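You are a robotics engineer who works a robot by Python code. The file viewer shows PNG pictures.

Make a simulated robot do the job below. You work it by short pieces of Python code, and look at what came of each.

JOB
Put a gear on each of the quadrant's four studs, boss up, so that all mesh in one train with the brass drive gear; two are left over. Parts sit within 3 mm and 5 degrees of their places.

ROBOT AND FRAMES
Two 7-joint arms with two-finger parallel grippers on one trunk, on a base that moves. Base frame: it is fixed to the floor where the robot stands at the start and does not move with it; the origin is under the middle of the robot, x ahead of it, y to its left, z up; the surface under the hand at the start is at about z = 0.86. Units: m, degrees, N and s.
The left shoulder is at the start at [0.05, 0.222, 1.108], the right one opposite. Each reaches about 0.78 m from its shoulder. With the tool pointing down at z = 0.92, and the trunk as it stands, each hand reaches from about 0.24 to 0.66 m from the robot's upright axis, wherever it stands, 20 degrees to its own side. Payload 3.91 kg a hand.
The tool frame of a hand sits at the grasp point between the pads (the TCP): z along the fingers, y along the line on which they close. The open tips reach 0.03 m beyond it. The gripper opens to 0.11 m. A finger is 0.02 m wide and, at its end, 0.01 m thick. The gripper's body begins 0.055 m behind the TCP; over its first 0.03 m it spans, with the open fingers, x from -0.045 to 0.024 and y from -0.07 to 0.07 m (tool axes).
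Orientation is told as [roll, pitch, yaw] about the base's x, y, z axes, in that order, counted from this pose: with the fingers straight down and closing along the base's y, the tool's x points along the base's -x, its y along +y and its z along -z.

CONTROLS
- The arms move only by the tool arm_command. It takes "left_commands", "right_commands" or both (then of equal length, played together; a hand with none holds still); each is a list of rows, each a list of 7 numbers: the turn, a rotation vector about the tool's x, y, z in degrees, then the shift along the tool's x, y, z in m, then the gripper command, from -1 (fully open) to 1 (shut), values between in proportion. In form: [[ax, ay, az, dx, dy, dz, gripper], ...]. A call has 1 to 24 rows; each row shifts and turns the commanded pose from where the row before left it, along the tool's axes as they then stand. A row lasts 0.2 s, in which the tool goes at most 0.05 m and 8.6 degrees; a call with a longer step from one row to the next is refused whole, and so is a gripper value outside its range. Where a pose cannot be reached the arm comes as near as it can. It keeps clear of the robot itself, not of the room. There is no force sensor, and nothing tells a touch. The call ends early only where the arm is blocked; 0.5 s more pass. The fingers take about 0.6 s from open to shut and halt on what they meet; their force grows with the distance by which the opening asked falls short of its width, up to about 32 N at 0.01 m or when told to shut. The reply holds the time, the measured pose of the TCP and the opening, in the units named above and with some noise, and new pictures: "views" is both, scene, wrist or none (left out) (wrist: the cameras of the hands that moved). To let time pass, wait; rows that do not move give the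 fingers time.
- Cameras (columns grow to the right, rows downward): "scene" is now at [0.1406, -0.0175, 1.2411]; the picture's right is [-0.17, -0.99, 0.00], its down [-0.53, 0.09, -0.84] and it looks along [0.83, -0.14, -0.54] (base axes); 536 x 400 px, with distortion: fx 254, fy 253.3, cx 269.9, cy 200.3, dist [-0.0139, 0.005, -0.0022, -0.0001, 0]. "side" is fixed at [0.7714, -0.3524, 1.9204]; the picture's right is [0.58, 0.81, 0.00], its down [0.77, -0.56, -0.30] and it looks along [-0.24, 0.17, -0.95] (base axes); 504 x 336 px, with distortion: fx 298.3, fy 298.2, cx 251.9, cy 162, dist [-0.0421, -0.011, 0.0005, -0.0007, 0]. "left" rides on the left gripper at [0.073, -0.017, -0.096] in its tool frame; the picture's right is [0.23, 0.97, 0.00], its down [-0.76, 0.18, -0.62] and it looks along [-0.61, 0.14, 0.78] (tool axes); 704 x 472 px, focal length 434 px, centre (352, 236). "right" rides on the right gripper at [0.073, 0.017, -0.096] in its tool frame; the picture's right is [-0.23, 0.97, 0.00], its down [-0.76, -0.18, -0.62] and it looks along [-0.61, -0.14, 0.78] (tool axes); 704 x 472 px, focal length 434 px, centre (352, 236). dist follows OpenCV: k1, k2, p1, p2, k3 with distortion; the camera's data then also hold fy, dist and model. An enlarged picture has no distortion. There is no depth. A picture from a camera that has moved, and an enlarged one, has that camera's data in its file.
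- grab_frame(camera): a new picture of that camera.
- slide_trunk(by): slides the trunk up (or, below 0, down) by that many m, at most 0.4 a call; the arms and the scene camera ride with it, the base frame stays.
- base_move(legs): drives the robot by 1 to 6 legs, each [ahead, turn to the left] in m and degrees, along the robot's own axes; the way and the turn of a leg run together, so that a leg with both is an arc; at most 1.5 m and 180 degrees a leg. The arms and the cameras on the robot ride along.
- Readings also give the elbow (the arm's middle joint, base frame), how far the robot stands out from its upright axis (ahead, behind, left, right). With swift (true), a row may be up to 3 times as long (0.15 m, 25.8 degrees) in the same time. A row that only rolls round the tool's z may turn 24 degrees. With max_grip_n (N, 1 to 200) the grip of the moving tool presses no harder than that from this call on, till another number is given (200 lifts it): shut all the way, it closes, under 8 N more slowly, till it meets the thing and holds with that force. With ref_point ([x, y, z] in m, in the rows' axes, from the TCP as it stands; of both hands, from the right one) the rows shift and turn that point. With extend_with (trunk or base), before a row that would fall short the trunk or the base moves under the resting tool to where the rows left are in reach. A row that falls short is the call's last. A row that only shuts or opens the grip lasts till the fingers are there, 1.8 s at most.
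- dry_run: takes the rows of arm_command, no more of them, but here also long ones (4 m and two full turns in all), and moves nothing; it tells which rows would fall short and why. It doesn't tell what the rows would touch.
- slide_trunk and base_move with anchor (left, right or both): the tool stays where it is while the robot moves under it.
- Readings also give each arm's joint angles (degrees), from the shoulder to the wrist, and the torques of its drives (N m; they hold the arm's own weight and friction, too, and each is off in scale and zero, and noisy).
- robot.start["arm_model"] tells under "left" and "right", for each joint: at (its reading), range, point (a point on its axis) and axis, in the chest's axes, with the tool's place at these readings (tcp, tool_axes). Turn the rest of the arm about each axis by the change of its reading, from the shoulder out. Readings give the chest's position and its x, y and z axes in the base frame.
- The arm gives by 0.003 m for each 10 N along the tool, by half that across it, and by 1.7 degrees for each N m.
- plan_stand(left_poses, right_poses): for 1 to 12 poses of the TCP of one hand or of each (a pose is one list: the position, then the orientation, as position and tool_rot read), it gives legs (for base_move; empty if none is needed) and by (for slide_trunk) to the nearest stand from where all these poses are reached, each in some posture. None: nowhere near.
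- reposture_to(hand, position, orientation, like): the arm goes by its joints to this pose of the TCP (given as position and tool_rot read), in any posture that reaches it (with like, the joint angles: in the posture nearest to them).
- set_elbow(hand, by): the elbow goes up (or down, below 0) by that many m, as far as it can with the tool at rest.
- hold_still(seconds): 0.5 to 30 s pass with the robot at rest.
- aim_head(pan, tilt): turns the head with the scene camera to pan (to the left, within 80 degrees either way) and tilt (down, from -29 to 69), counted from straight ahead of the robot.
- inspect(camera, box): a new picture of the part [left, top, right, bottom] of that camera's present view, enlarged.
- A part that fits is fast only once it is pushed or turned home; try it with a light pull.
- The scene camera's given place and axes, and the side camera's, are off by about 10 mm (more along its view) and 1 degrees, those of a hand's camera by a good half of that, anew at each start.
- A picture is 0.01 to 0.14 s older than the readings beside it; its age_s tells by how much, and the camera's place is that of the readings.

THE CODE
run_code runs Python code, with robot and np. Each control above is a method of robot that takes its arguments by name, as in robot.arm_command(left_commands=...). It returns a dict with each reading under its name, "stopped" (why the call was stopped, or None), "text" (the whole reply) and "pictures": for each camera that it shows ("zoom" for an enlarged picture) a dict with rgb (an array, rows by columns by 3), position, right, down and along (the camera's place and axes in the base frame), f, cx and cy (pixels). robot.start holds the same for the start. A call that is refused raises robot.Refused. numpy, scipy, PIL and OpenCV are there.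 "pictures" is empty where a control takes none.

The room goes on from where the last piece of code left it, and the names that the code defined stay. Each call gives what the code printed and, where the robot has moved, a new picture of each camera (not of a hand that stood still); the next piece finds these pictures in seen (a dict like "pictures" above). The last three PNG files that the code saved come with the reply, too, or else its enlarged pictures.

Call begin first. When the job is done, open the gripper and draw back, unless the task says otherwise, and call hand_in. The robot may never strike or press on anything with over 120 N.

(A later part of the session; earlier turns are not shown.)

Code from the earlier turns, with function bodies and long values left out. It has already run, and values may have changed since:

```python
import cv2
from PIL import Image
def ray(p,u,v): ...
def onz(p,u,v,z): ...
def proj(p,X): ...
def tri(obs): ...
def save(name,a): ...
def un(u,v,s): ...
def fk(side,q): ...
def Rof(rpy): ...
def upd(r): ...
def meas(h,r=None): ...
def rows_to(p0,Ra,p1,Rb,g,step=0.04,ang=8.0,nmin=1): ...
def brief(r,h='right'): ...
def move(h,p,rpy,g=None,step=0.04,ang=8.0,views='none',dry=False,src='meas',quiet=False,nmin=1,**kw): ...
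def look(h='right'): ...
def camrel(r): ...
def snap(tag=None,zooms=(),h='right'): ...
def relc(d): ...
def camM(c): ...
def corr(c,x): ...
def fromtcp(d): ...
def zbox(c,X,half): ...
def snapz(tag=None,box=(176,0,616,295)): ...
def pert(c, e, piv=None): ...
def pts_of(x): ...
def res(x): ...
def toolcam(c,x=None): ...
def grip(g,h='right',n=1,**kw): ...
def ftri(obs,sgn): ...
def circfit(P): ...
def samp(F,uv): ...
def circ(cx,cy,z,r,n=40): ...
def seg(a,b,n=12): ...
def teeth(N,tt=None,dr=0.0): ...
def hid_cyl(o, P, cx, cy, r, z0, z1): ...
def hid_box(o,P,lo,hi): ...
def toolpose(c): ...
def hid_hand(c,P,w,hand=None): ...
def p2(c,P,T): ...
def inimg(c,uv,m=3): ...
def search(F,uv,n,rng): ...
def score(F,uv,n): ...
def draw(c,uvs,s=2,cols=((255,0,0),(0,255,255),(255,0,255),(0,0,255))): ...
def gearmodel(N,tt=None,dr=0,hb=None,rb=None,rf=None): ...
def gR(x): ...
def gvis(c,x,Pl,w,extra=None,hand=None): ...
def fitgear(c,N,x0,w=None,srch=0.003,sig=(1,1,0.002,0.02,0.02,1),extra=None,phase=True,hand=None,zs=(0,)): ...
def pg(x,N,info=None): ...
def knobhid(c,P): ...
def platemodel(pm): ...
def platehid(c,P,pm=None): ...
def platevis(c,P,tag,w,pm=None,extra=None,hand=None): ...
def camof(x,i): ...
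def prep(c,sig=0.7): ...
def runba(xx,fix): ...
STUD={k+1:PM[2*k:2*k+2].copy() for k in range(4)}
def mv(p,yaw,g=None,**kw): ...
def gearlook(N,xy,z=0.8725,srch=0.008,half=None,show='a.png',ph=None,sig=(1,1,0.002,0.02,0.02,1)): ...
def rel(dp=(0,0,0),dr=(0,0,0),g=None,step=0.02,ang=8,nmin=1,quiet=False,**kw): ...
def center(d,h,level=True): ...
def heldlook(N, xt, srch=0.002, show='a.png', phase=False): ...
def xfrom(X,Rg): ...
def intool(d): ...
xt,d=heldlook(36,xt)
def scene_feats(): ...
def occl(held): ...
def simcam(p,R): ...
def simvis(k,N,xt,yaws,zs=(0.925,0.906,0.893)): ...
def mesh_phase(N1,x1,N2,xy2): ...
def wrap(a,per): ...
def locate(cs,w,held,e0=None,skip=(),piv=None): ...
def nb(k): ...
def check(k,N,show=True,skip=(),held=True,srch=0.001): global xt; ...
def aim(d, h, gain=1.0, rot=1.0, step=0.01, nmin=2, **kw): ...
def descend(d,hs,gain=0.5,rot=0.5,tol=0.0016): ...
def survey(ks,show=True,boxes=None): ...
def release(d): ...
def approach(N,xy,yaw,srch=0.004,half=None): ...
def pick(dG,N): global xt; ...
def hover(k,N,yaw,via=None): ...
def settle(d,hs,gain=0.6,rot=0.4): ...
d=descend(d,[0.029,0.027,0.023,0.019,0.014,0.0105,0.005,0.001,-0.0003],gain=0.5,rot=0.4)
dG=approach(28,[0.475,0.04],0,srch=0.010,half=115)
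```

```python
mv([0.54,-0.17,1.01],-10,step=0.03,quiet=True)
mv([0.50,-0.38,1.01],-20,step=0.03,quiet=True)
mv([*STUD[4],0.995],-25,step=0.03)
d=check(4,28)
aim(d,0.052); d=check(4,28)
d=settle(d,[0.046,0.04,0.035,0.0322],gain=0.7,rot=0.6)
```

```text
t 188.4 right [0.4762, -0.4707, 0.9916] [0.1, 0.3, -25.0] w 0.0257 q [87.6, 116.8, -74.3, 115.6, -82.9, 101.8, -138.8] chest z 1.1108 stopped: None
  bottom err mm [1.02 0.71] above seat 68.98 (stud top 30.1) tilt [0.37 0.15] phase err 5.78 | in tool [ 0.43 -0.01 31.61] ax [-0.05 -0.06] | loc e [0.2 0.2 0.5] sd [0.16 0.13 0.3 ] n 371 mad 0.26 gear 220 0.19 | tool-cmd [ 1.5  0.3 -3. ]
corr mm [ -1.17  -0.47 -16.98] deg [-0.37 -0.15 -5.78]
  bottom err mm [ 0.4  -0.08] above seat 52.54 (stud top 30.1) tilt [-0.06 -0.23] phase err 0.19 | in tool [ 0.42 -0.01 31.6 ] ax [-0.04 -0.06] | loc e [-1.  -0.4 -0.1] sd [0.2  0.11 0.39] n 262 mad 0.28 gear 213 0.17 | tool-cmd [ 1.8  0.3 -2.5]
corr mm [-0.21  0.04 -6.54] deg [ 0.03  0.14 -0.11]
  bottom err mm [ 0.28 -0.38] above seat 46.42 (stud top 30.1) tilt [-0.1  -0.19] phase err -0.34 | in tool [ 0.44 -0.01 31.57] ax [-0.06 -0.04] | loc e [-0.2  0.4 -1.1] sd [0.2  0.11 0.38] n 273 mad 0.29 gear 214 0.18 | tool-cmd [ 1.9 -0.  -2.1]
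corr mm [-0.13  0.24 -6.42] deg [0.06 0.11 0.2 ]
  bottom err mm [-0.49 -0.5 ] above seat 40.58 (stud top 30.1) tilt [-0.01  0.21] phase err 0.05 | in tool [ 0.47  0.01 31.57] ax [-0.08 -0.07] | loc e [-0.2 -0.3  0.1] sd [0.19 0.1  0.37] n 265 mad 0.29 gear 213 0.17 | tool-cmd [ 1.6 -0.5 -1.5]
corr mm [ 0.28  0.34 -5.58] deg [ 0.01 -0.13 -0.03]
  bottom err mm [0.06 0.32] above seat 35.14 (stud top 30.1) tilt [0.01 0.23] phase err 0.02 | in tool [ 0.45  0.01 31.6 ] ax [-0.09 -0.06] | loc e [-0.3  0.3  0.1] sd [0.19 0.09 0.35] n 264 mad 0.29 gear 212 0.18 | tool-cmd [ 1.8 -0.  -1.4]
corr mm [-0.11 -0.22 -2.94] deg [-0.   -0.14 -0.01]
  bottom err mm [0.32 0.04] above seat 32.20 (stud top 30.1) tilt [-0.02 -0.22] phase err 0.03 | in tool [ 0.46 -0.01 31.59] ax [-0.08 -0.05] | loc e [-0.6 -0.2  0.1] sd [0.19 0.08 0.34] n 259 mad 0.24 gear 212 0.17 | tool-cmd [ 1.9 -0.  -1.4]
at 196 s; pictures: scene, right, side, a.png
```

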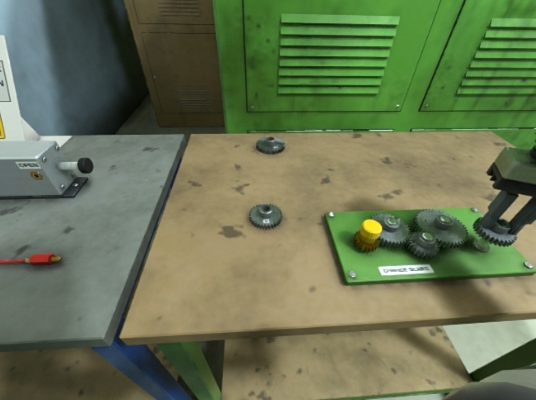

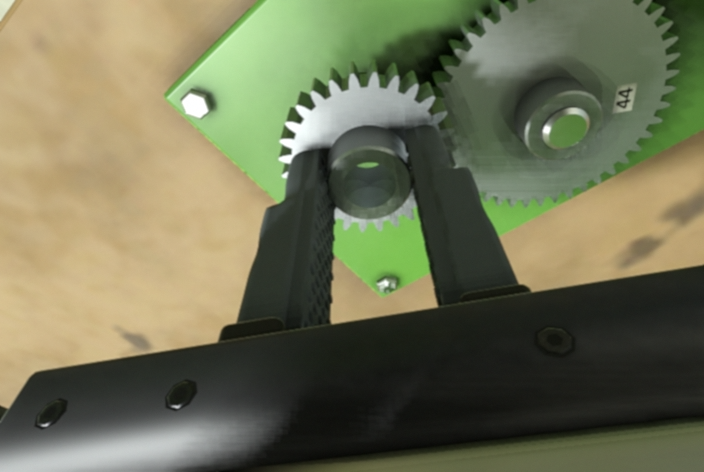

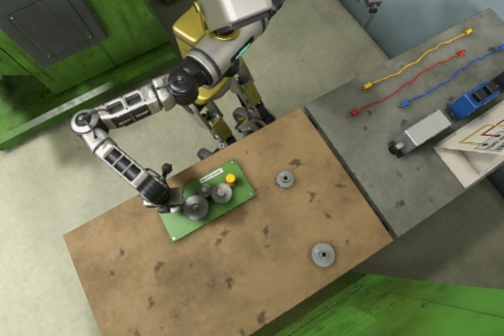

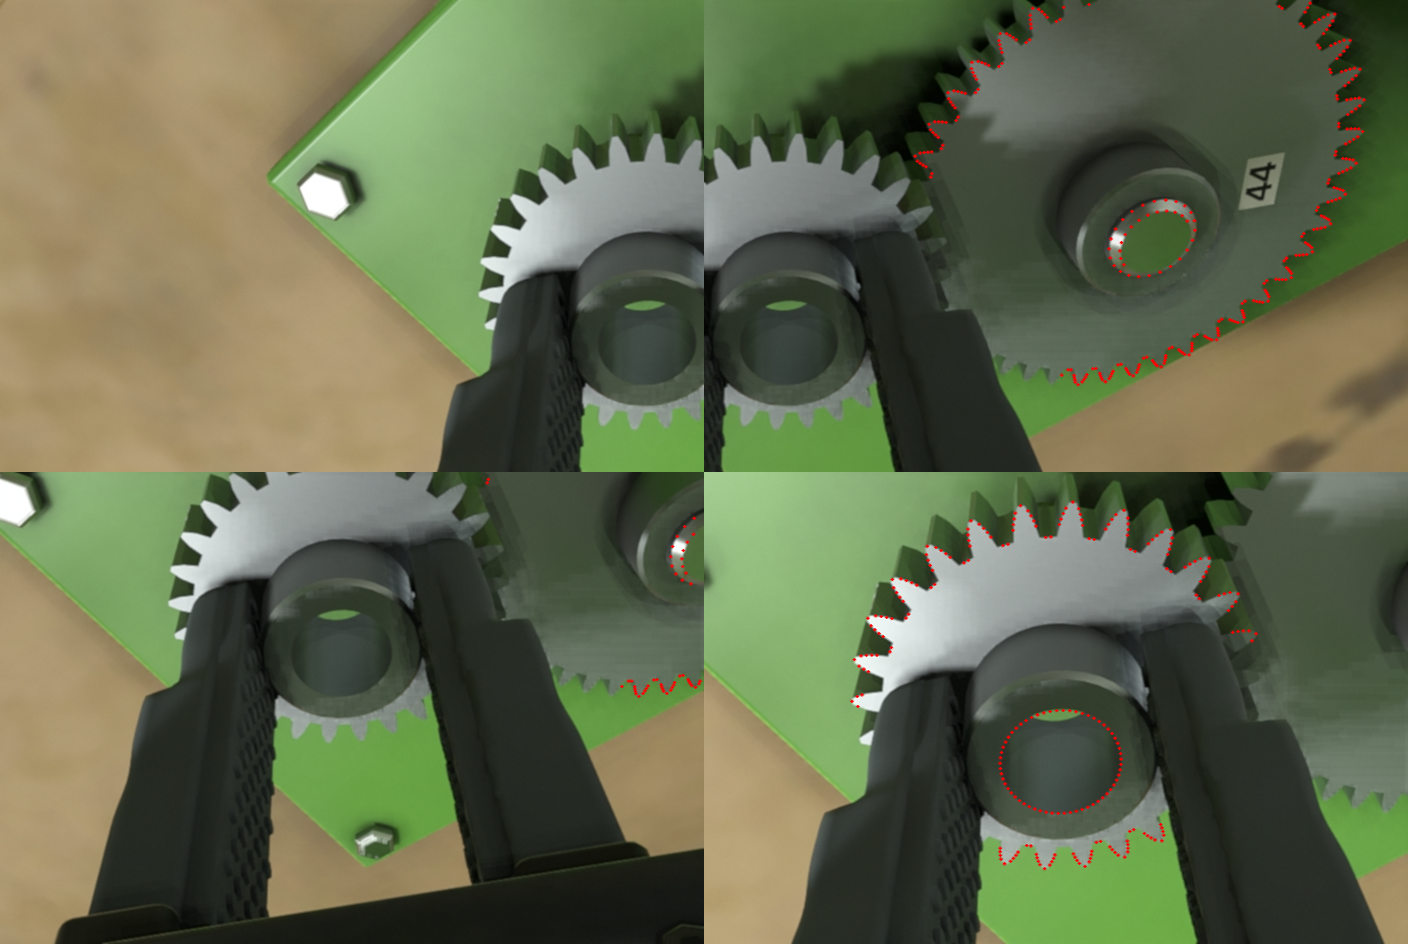

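```python
d=descend(d,[0.029,0.027,0.023,0.019,0.014,0.0105,0.005,0.001,-0.0003],gain=0.5,rot=0.4)
```

```text
corr mm [-0.12 -0.02 -3.2 ] deg [ 0.01  0.09 -0.01]
  bottom err mm [-0.27 -0.02] above seat 29.16 (stud top 30.1) tilt [-0.02 -0.24] phase err 0.02 | in tool [ 0.45  0.   31.57] ax [-0.08 -0.05] | loc e [ 0.  -0.1  0.3] sd [0.19 0.08 0.34] n 264 mad 0.27 gear 203 0.17 | tool-cmd [ 1.4 -0.1 -1.2]
corr mm [ 0.17  0.01 -2.16] deg [ 0.01  0.09 -0.01]
  bottom err mm [-0.14 -0.05] above seat 25.91 (stud top 30.1) tilt [-0.02 -0.27] phase err 0.04 | in tool [ 0.42  0.   31.63] ax [-0.03 -0.04] | loc e [ 0.   0.2 -0.3] sd [0.19 0.08 0.34] n 253 mad 0.28 gear 199 0.19 | tool-cmd [ 1.3 -0.1 -2.3]
corr mm [ 0.11  0.02 -2.91] deg [ 0.01  0.11 -0.02]
  bottom err mm [-0.6   0.02] above seat 23.18 (stud top 30.1) tilt [0.05 0.24] phase err 0.04 | in tool [ 0.44 -0.   31.62] ax [-0.07 -0.03] | loc e [-1.6  0.3  0.1] sd [0.17 0.07 0.31] n 293 mad 0.25 gear 202 0.18 | tool-cmd [ 1.1 -0.1 -2.1]
corr mm [ 0.26 -0.   -4.17] deg [-0.02 -0.1  -0.01]
  bottom err mm [-0.34  0.29] above seat 19.78 (stud top 30.1) tilt [-0.03  0.21] phase err 0.05 | in tool [ 0.43 -0.01 31.63] ax [-0.03  0.01] | loc e [-0.7  0.3 -0.9] sd [0.16 0.07 0.3 ] n 309 mad 0.27 gear 207 0.18 | tool-cmd [ 1.1  0.2 -1.3]
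corr mm [ 0.14 -0.15 -5.78] deg [ 0.01 -0.09 -0.02]
  bottom err mm [-0.12  0.14] above seat 13.45 (stud top 30.1) tilt [-0.02  0.22] phase err 0.03 | in tool [ 0.42 -0.02 31.61] ax [-0.05 -0.11] | loc e [-0.1  0.4 -0.1] sd [0.15 0.06 0.29] n 277 mad 0.24 gear 206 0.17 | tool-cmd [ 1.2  0.2 -1.9]
corr mm [ 0.03 -0.07 -2.95] deg [ 0.01 -0.09 -0.01]
  bottom err mm [-0.06  0.13] above seat 10.28 (stud top 30.1) tilt [-0.13 -0.19] phase err 0.01 | in tool [ 0.44  0.   31.58] ax [-0.06 -0.06] | loc e [-0.3 -0.4 -0.3] sd [0.15 0.06 0.29] n 285 mad 0.24 gear 216 0.17 | tool-cmd [ 0.9  0.3 -2.1]
corr mm [ 0.06 -0.09 -5.28] deg [ 0.05  0.08 -0.01]
  bottom err mm [-0.06  0.12] above seat 5.39 (stud top 30.1) tilt [-0.1  -0.28] phase err 0.03 | in tool [ 0.45  0.   31.62] ax [-0.03 -0.15] | loc e [-0.   1.2  0.1] sd [0.15 0.05 0.28] n 285 mad 0.22 gear 219 0.16 | tool-cmd [ 0.8  0.4 -1.7]
corr mm [ 0.07 -0.07 -4.39] deg [ 0.04  0.11 -0.01]
  bottom err mm [-0.17  0.09] above seat 1.36 (stud top 30.1) tilt [-0.12 -0.18] phase err 0.01 | in tool [ 0.45 -0.01 31.56] ax [-0.08 -0.08] | loc e [0.2 0.3 1.5] sd [0.09 0.03 0.17] n 359 mad 0.28 gear 210 0.18 | tool-cmd [ 0.7  0.5 -1.4]
corr mm [ 0.11 -0.06 -1.66] deg [ 0.05  0.07 -0.01]
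  bottom err mm [-0.11  0.3 ] above seat 0.95 (stud top 30.1) tilt [0.03 0.05] phase err 0.02 | in tool [ 0.48  0.01 31.54] ax [-0.13 -0.07] | loc e [0.1 0.5 0. ] sd [0.09 0.03 0.17] n 370 mad 0.25 gear 210 0.15 | tool-cmd [ 0.8  0.6 -0.2]
at 207 s; pictures: scene, right, side, a.png
```

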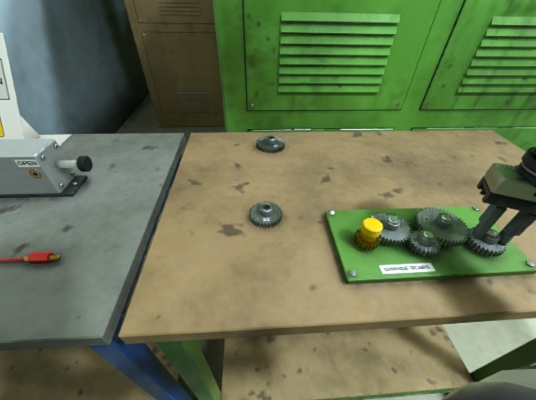

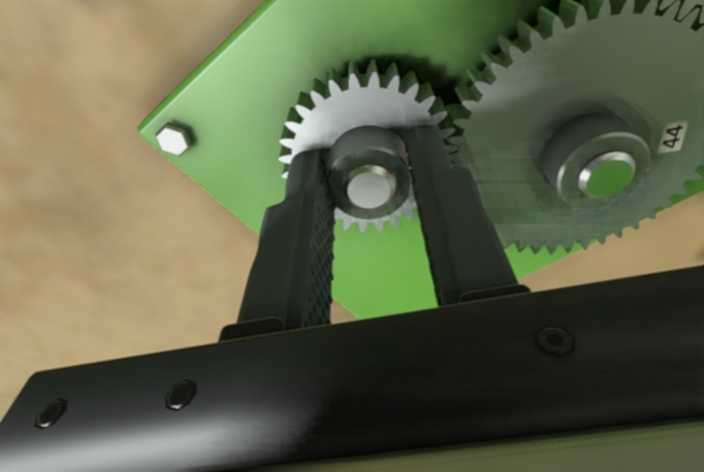

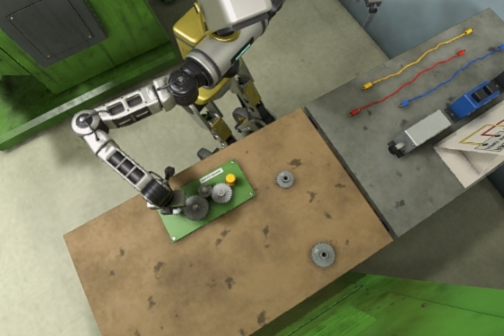

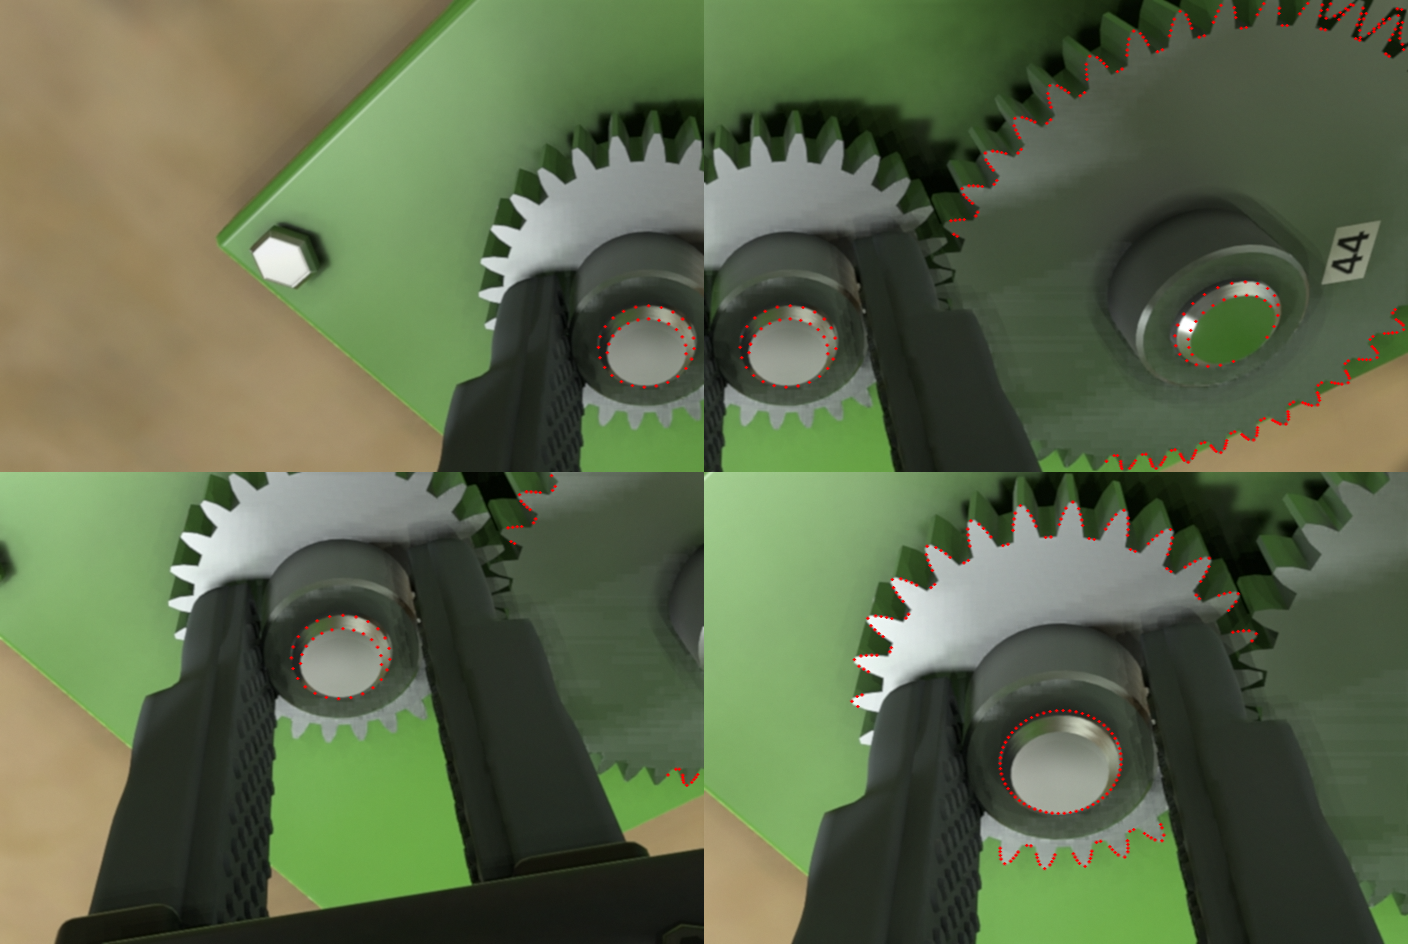

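```python
release(d)
mv([0.47,-0.42,0.995],-30,g=-1)
s_=survey([4,3],show=False)
mv([0.48,-0.335,1.005],-20,g=-1)
s_=survey([1,2],show=False)
mv([0.47,-0.375,1.06],-10,g=-1)
d_=snap(zooms=[(90,0,640,300)])
save('a.png',cv2.resize(d_['z'][0]['rgb'],None,fx=2,fy=2,interpolation=cv2.INTER_CUBIC))
move('right',[0.34,-0.58,1.07],[0,0,-50],src='cmd',dry=True)
```

```text
t 207.7 right [0.4758, -0.4696, 0.9244] [-0.1, -0.1, -30.6] w 0.0299 q [83.6, 118.6, -84.9, 117.7, -87.7, 88.2, -133.5] chest z 1.1072 stopped: None
t 208.3 right [0.4758, -0.4696, 0.9244] [-0.2, -0.1, -30.6] w 0.0397 q [83.6, 118.6, -84.9, 117.7, -87.7, 88.2, -133.5] chest z 1.1072 stopped: None
t 210.4 right [0.4772, -0.47, 0.9846] [-0.1, -0.2, -30.7] w 0.0397 q [86.1, 117.3, -74.3, 116.1, -83.1, 100.2, -133.0] chest z 1.1078 stopped: None
t 211.2 right [0.4715, -0.4177, 0.994] [-0.3, -0.3, -30.2] w 0.11 q [85.5, 114.6, -70.6, 124.4, -80.0, 101.6, -122.1] chest z 1.1078 stopped: None
loc e [ 0.4  0.2 -0.9] sd [0.07 0.04 0.13] 449 0.25
stud 4 N 28: off [-0.    0.38] face above drive's 0.88 tilt [0.18 0.12] phase err 0.00 turned -0.02 n 308/308 0.14
stud 3 N 44: off [-0.16 -0.1 ] face above drive's 0.59 tilt [0.15 0.11] phase err 0.06 turned -0.00 n 484/484 0.16
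t 212.8 right [0.4799, -0.3358, 1.004] [0.0, 0.2, -20.1] w 0.11 q [86.9, 101.3, -67.4, 130.8, -76.3, 104.4, -112.0] chest z 1.1083 stopped: None
loc e [-0.1  1.2 -0.7] sd [0.05 0.04 0.12] 1354 0.29
stud 1 N 36: off [-0.11 -0.27] face above drive's 0.48 tilt [-0.06  0.17] phase err -0.14 turned -0.05 n 396/396 0.12
stud 2 N 24: off [-0.11 -0.  ] face above drive's 1.01 tilt [-0.11  0.2 ] phase err -0.11 turned -0.10 n 256/258 0.14
t 214.1 right [0.4692, -0.3749, 1.0586] [0.0, 0.0, -9.9] w 0.11 q [91.1, 104.1, -59.4, 124.7, -70.9, 115.7, -128.7] chest z 1.1083 stopped: None
every row is in reach
at 215 s; pictures: scene, right, side, a.png
```

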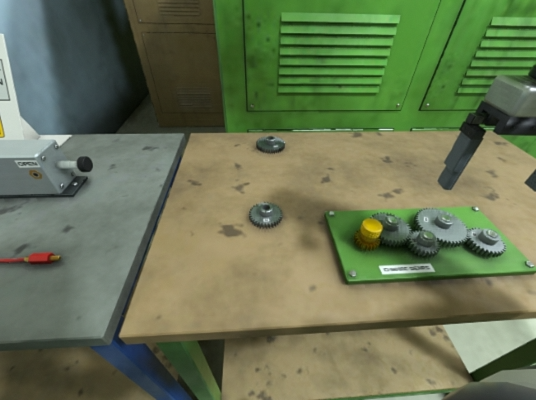

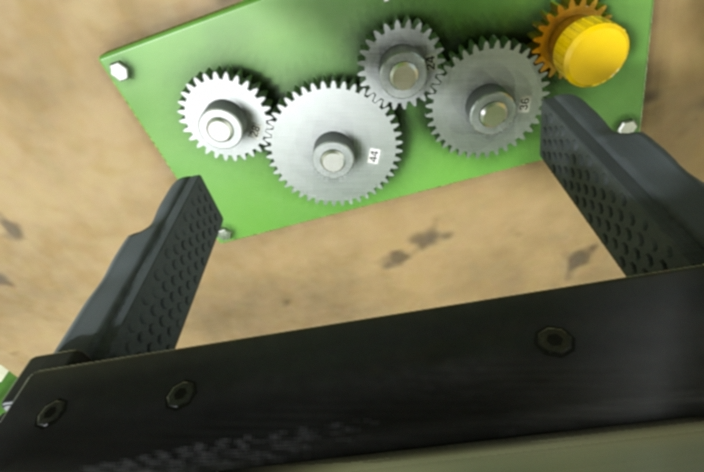

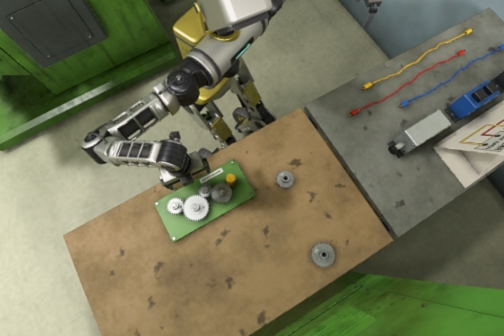

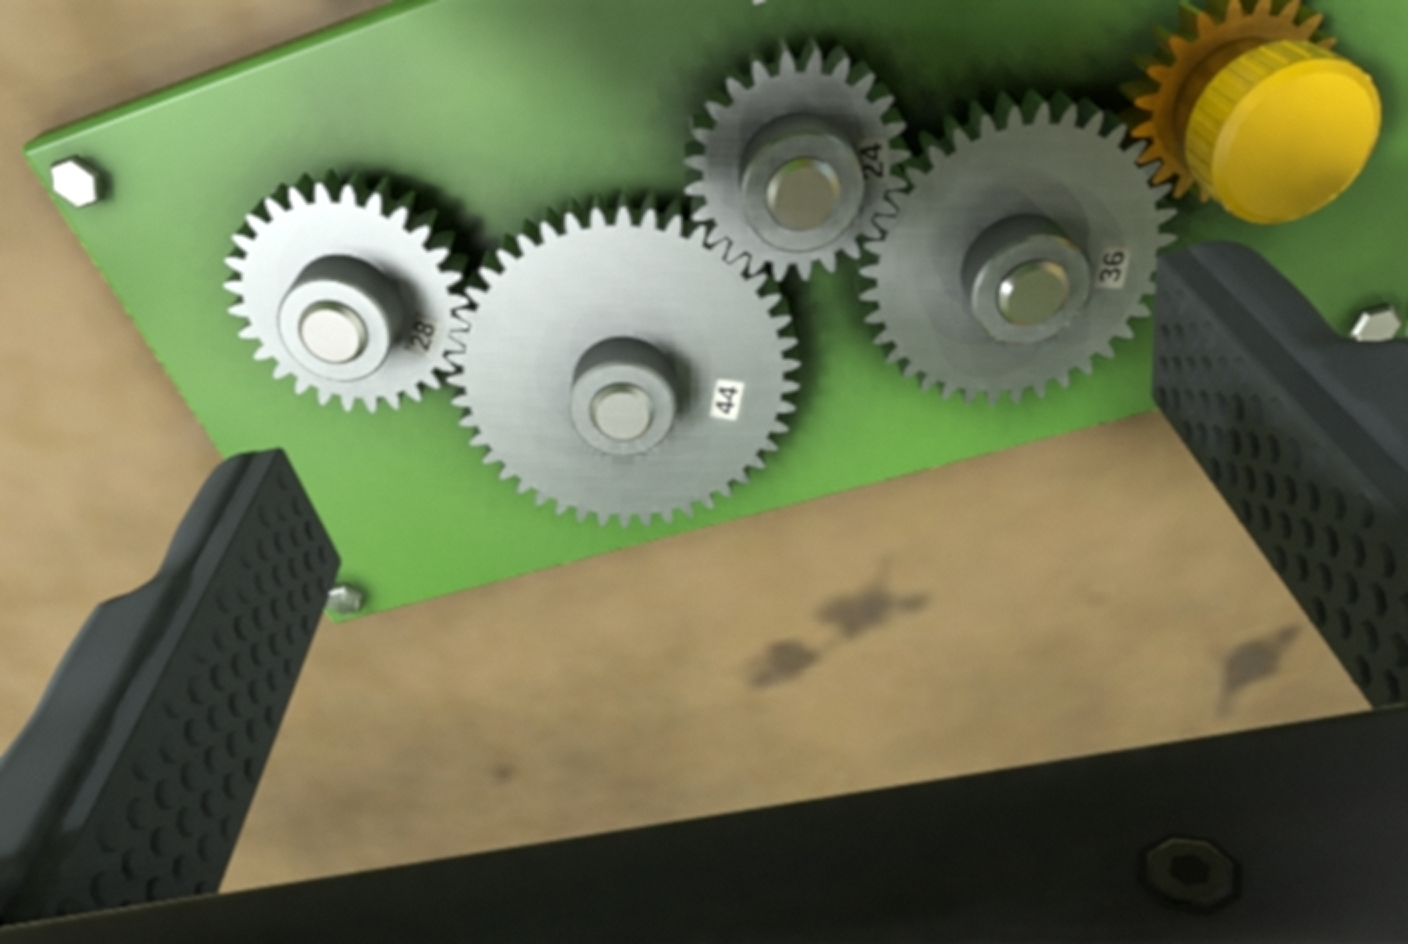

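```python
mv([0.34,-0.58,1.07],-50,g=-1)
upd(robot.hold_still(seconds=2))
z1=robot.inspect(camera='side',box=[158,164,248,226])['pictures']['zoom']
save('a.png',cv2.resize(z1['rgb'],None,fx=2.5,fy=2.5,interpolation=cv2.INTER_CUBIC))
z2=robot.inspect(camera='scene',box=[345,195,520,275])['pictures']['zoom']
save('b.png',cv2.resize(z2['rgb'],None,fx=2.5,fy=2.5,interpolation=cv2.INTER_CUBIC))
```

```text
t 216.3 right [0.3387, -0.5792, 1.0667] [0.2, 0.0, -49.9] w 0.11 q [75.2, 143.5, -61.4, 104.7, -72.9, 105.3, -146.9] chest z 1.1077 stopped: None
at 218 s; pictures: scene, right, side, a.png, b.png
```

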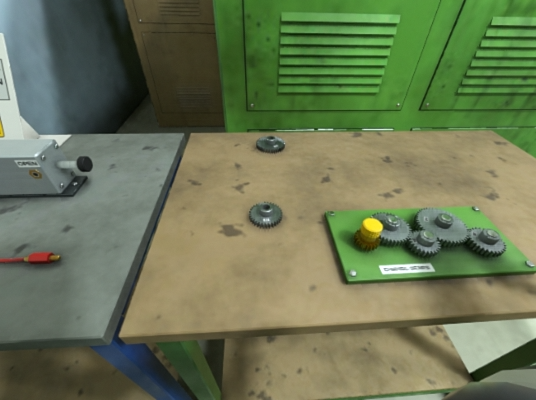

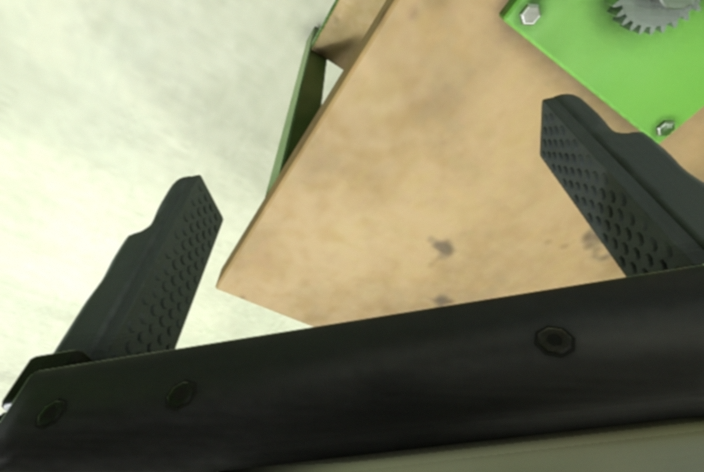

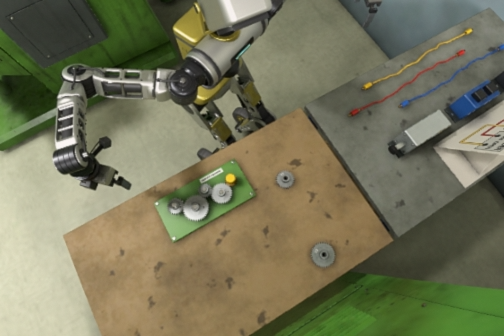

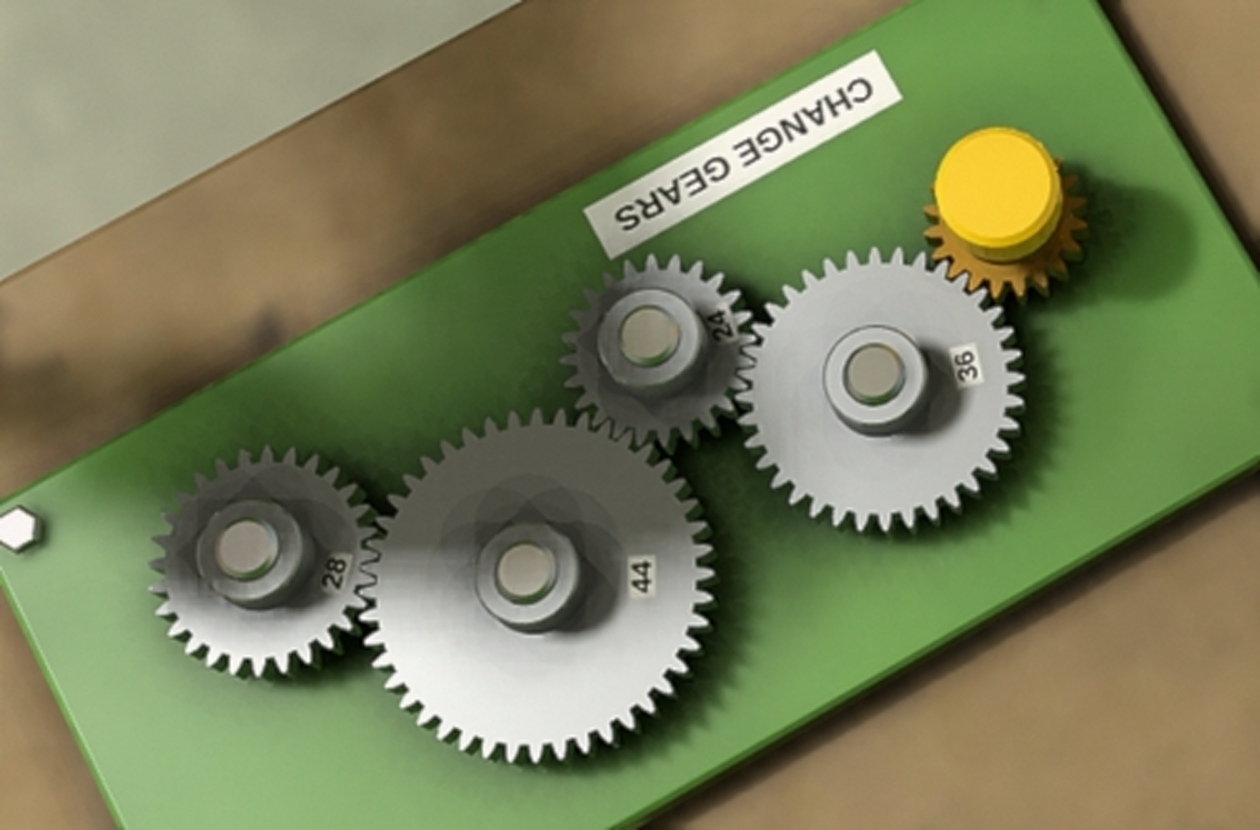

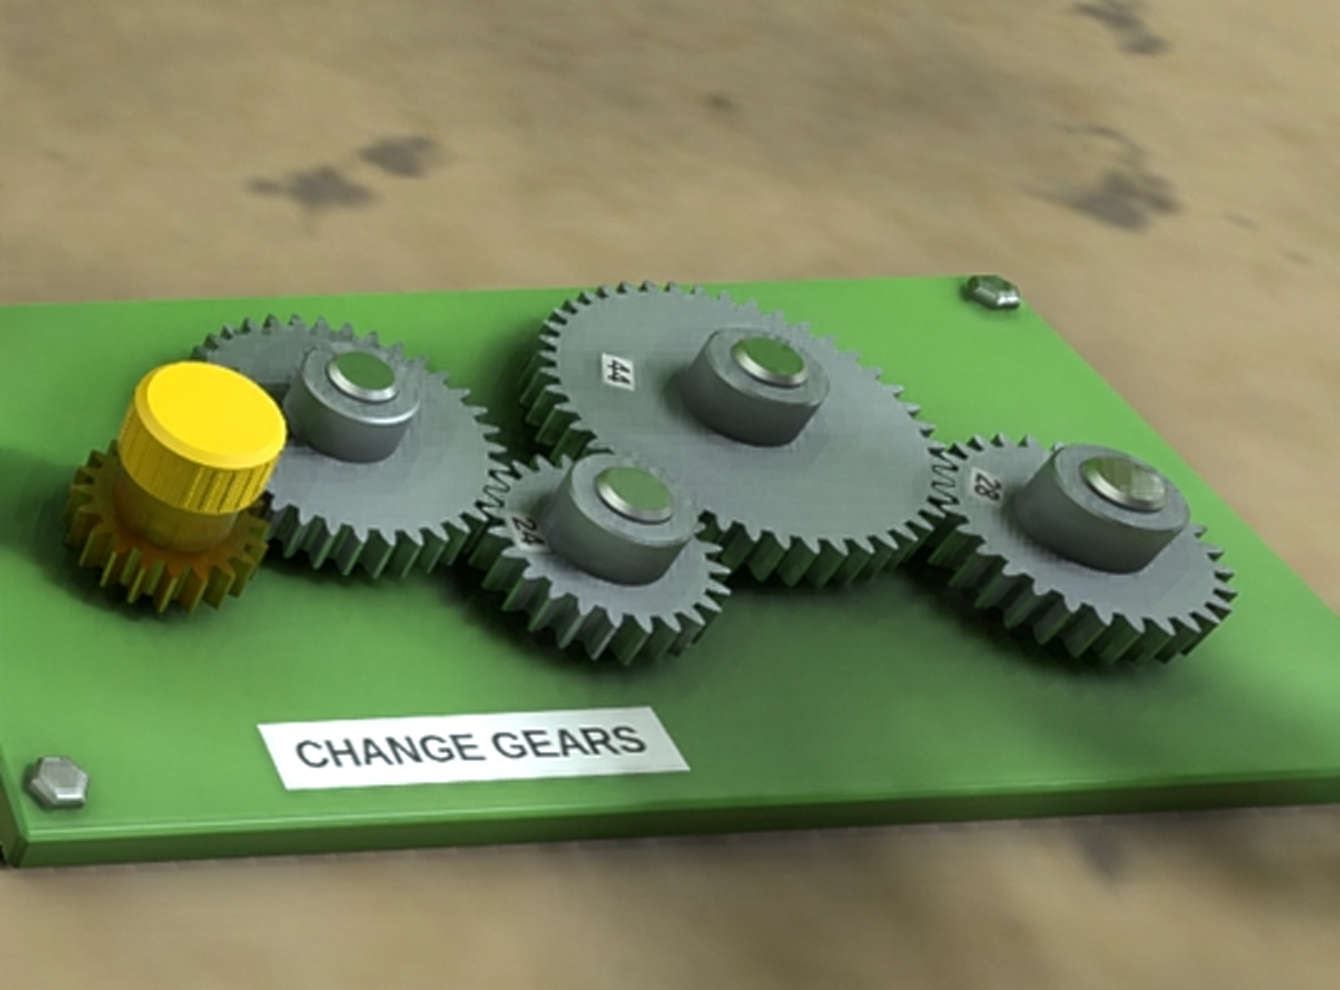

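Request:
hand_in()

```text
Handed in.
```

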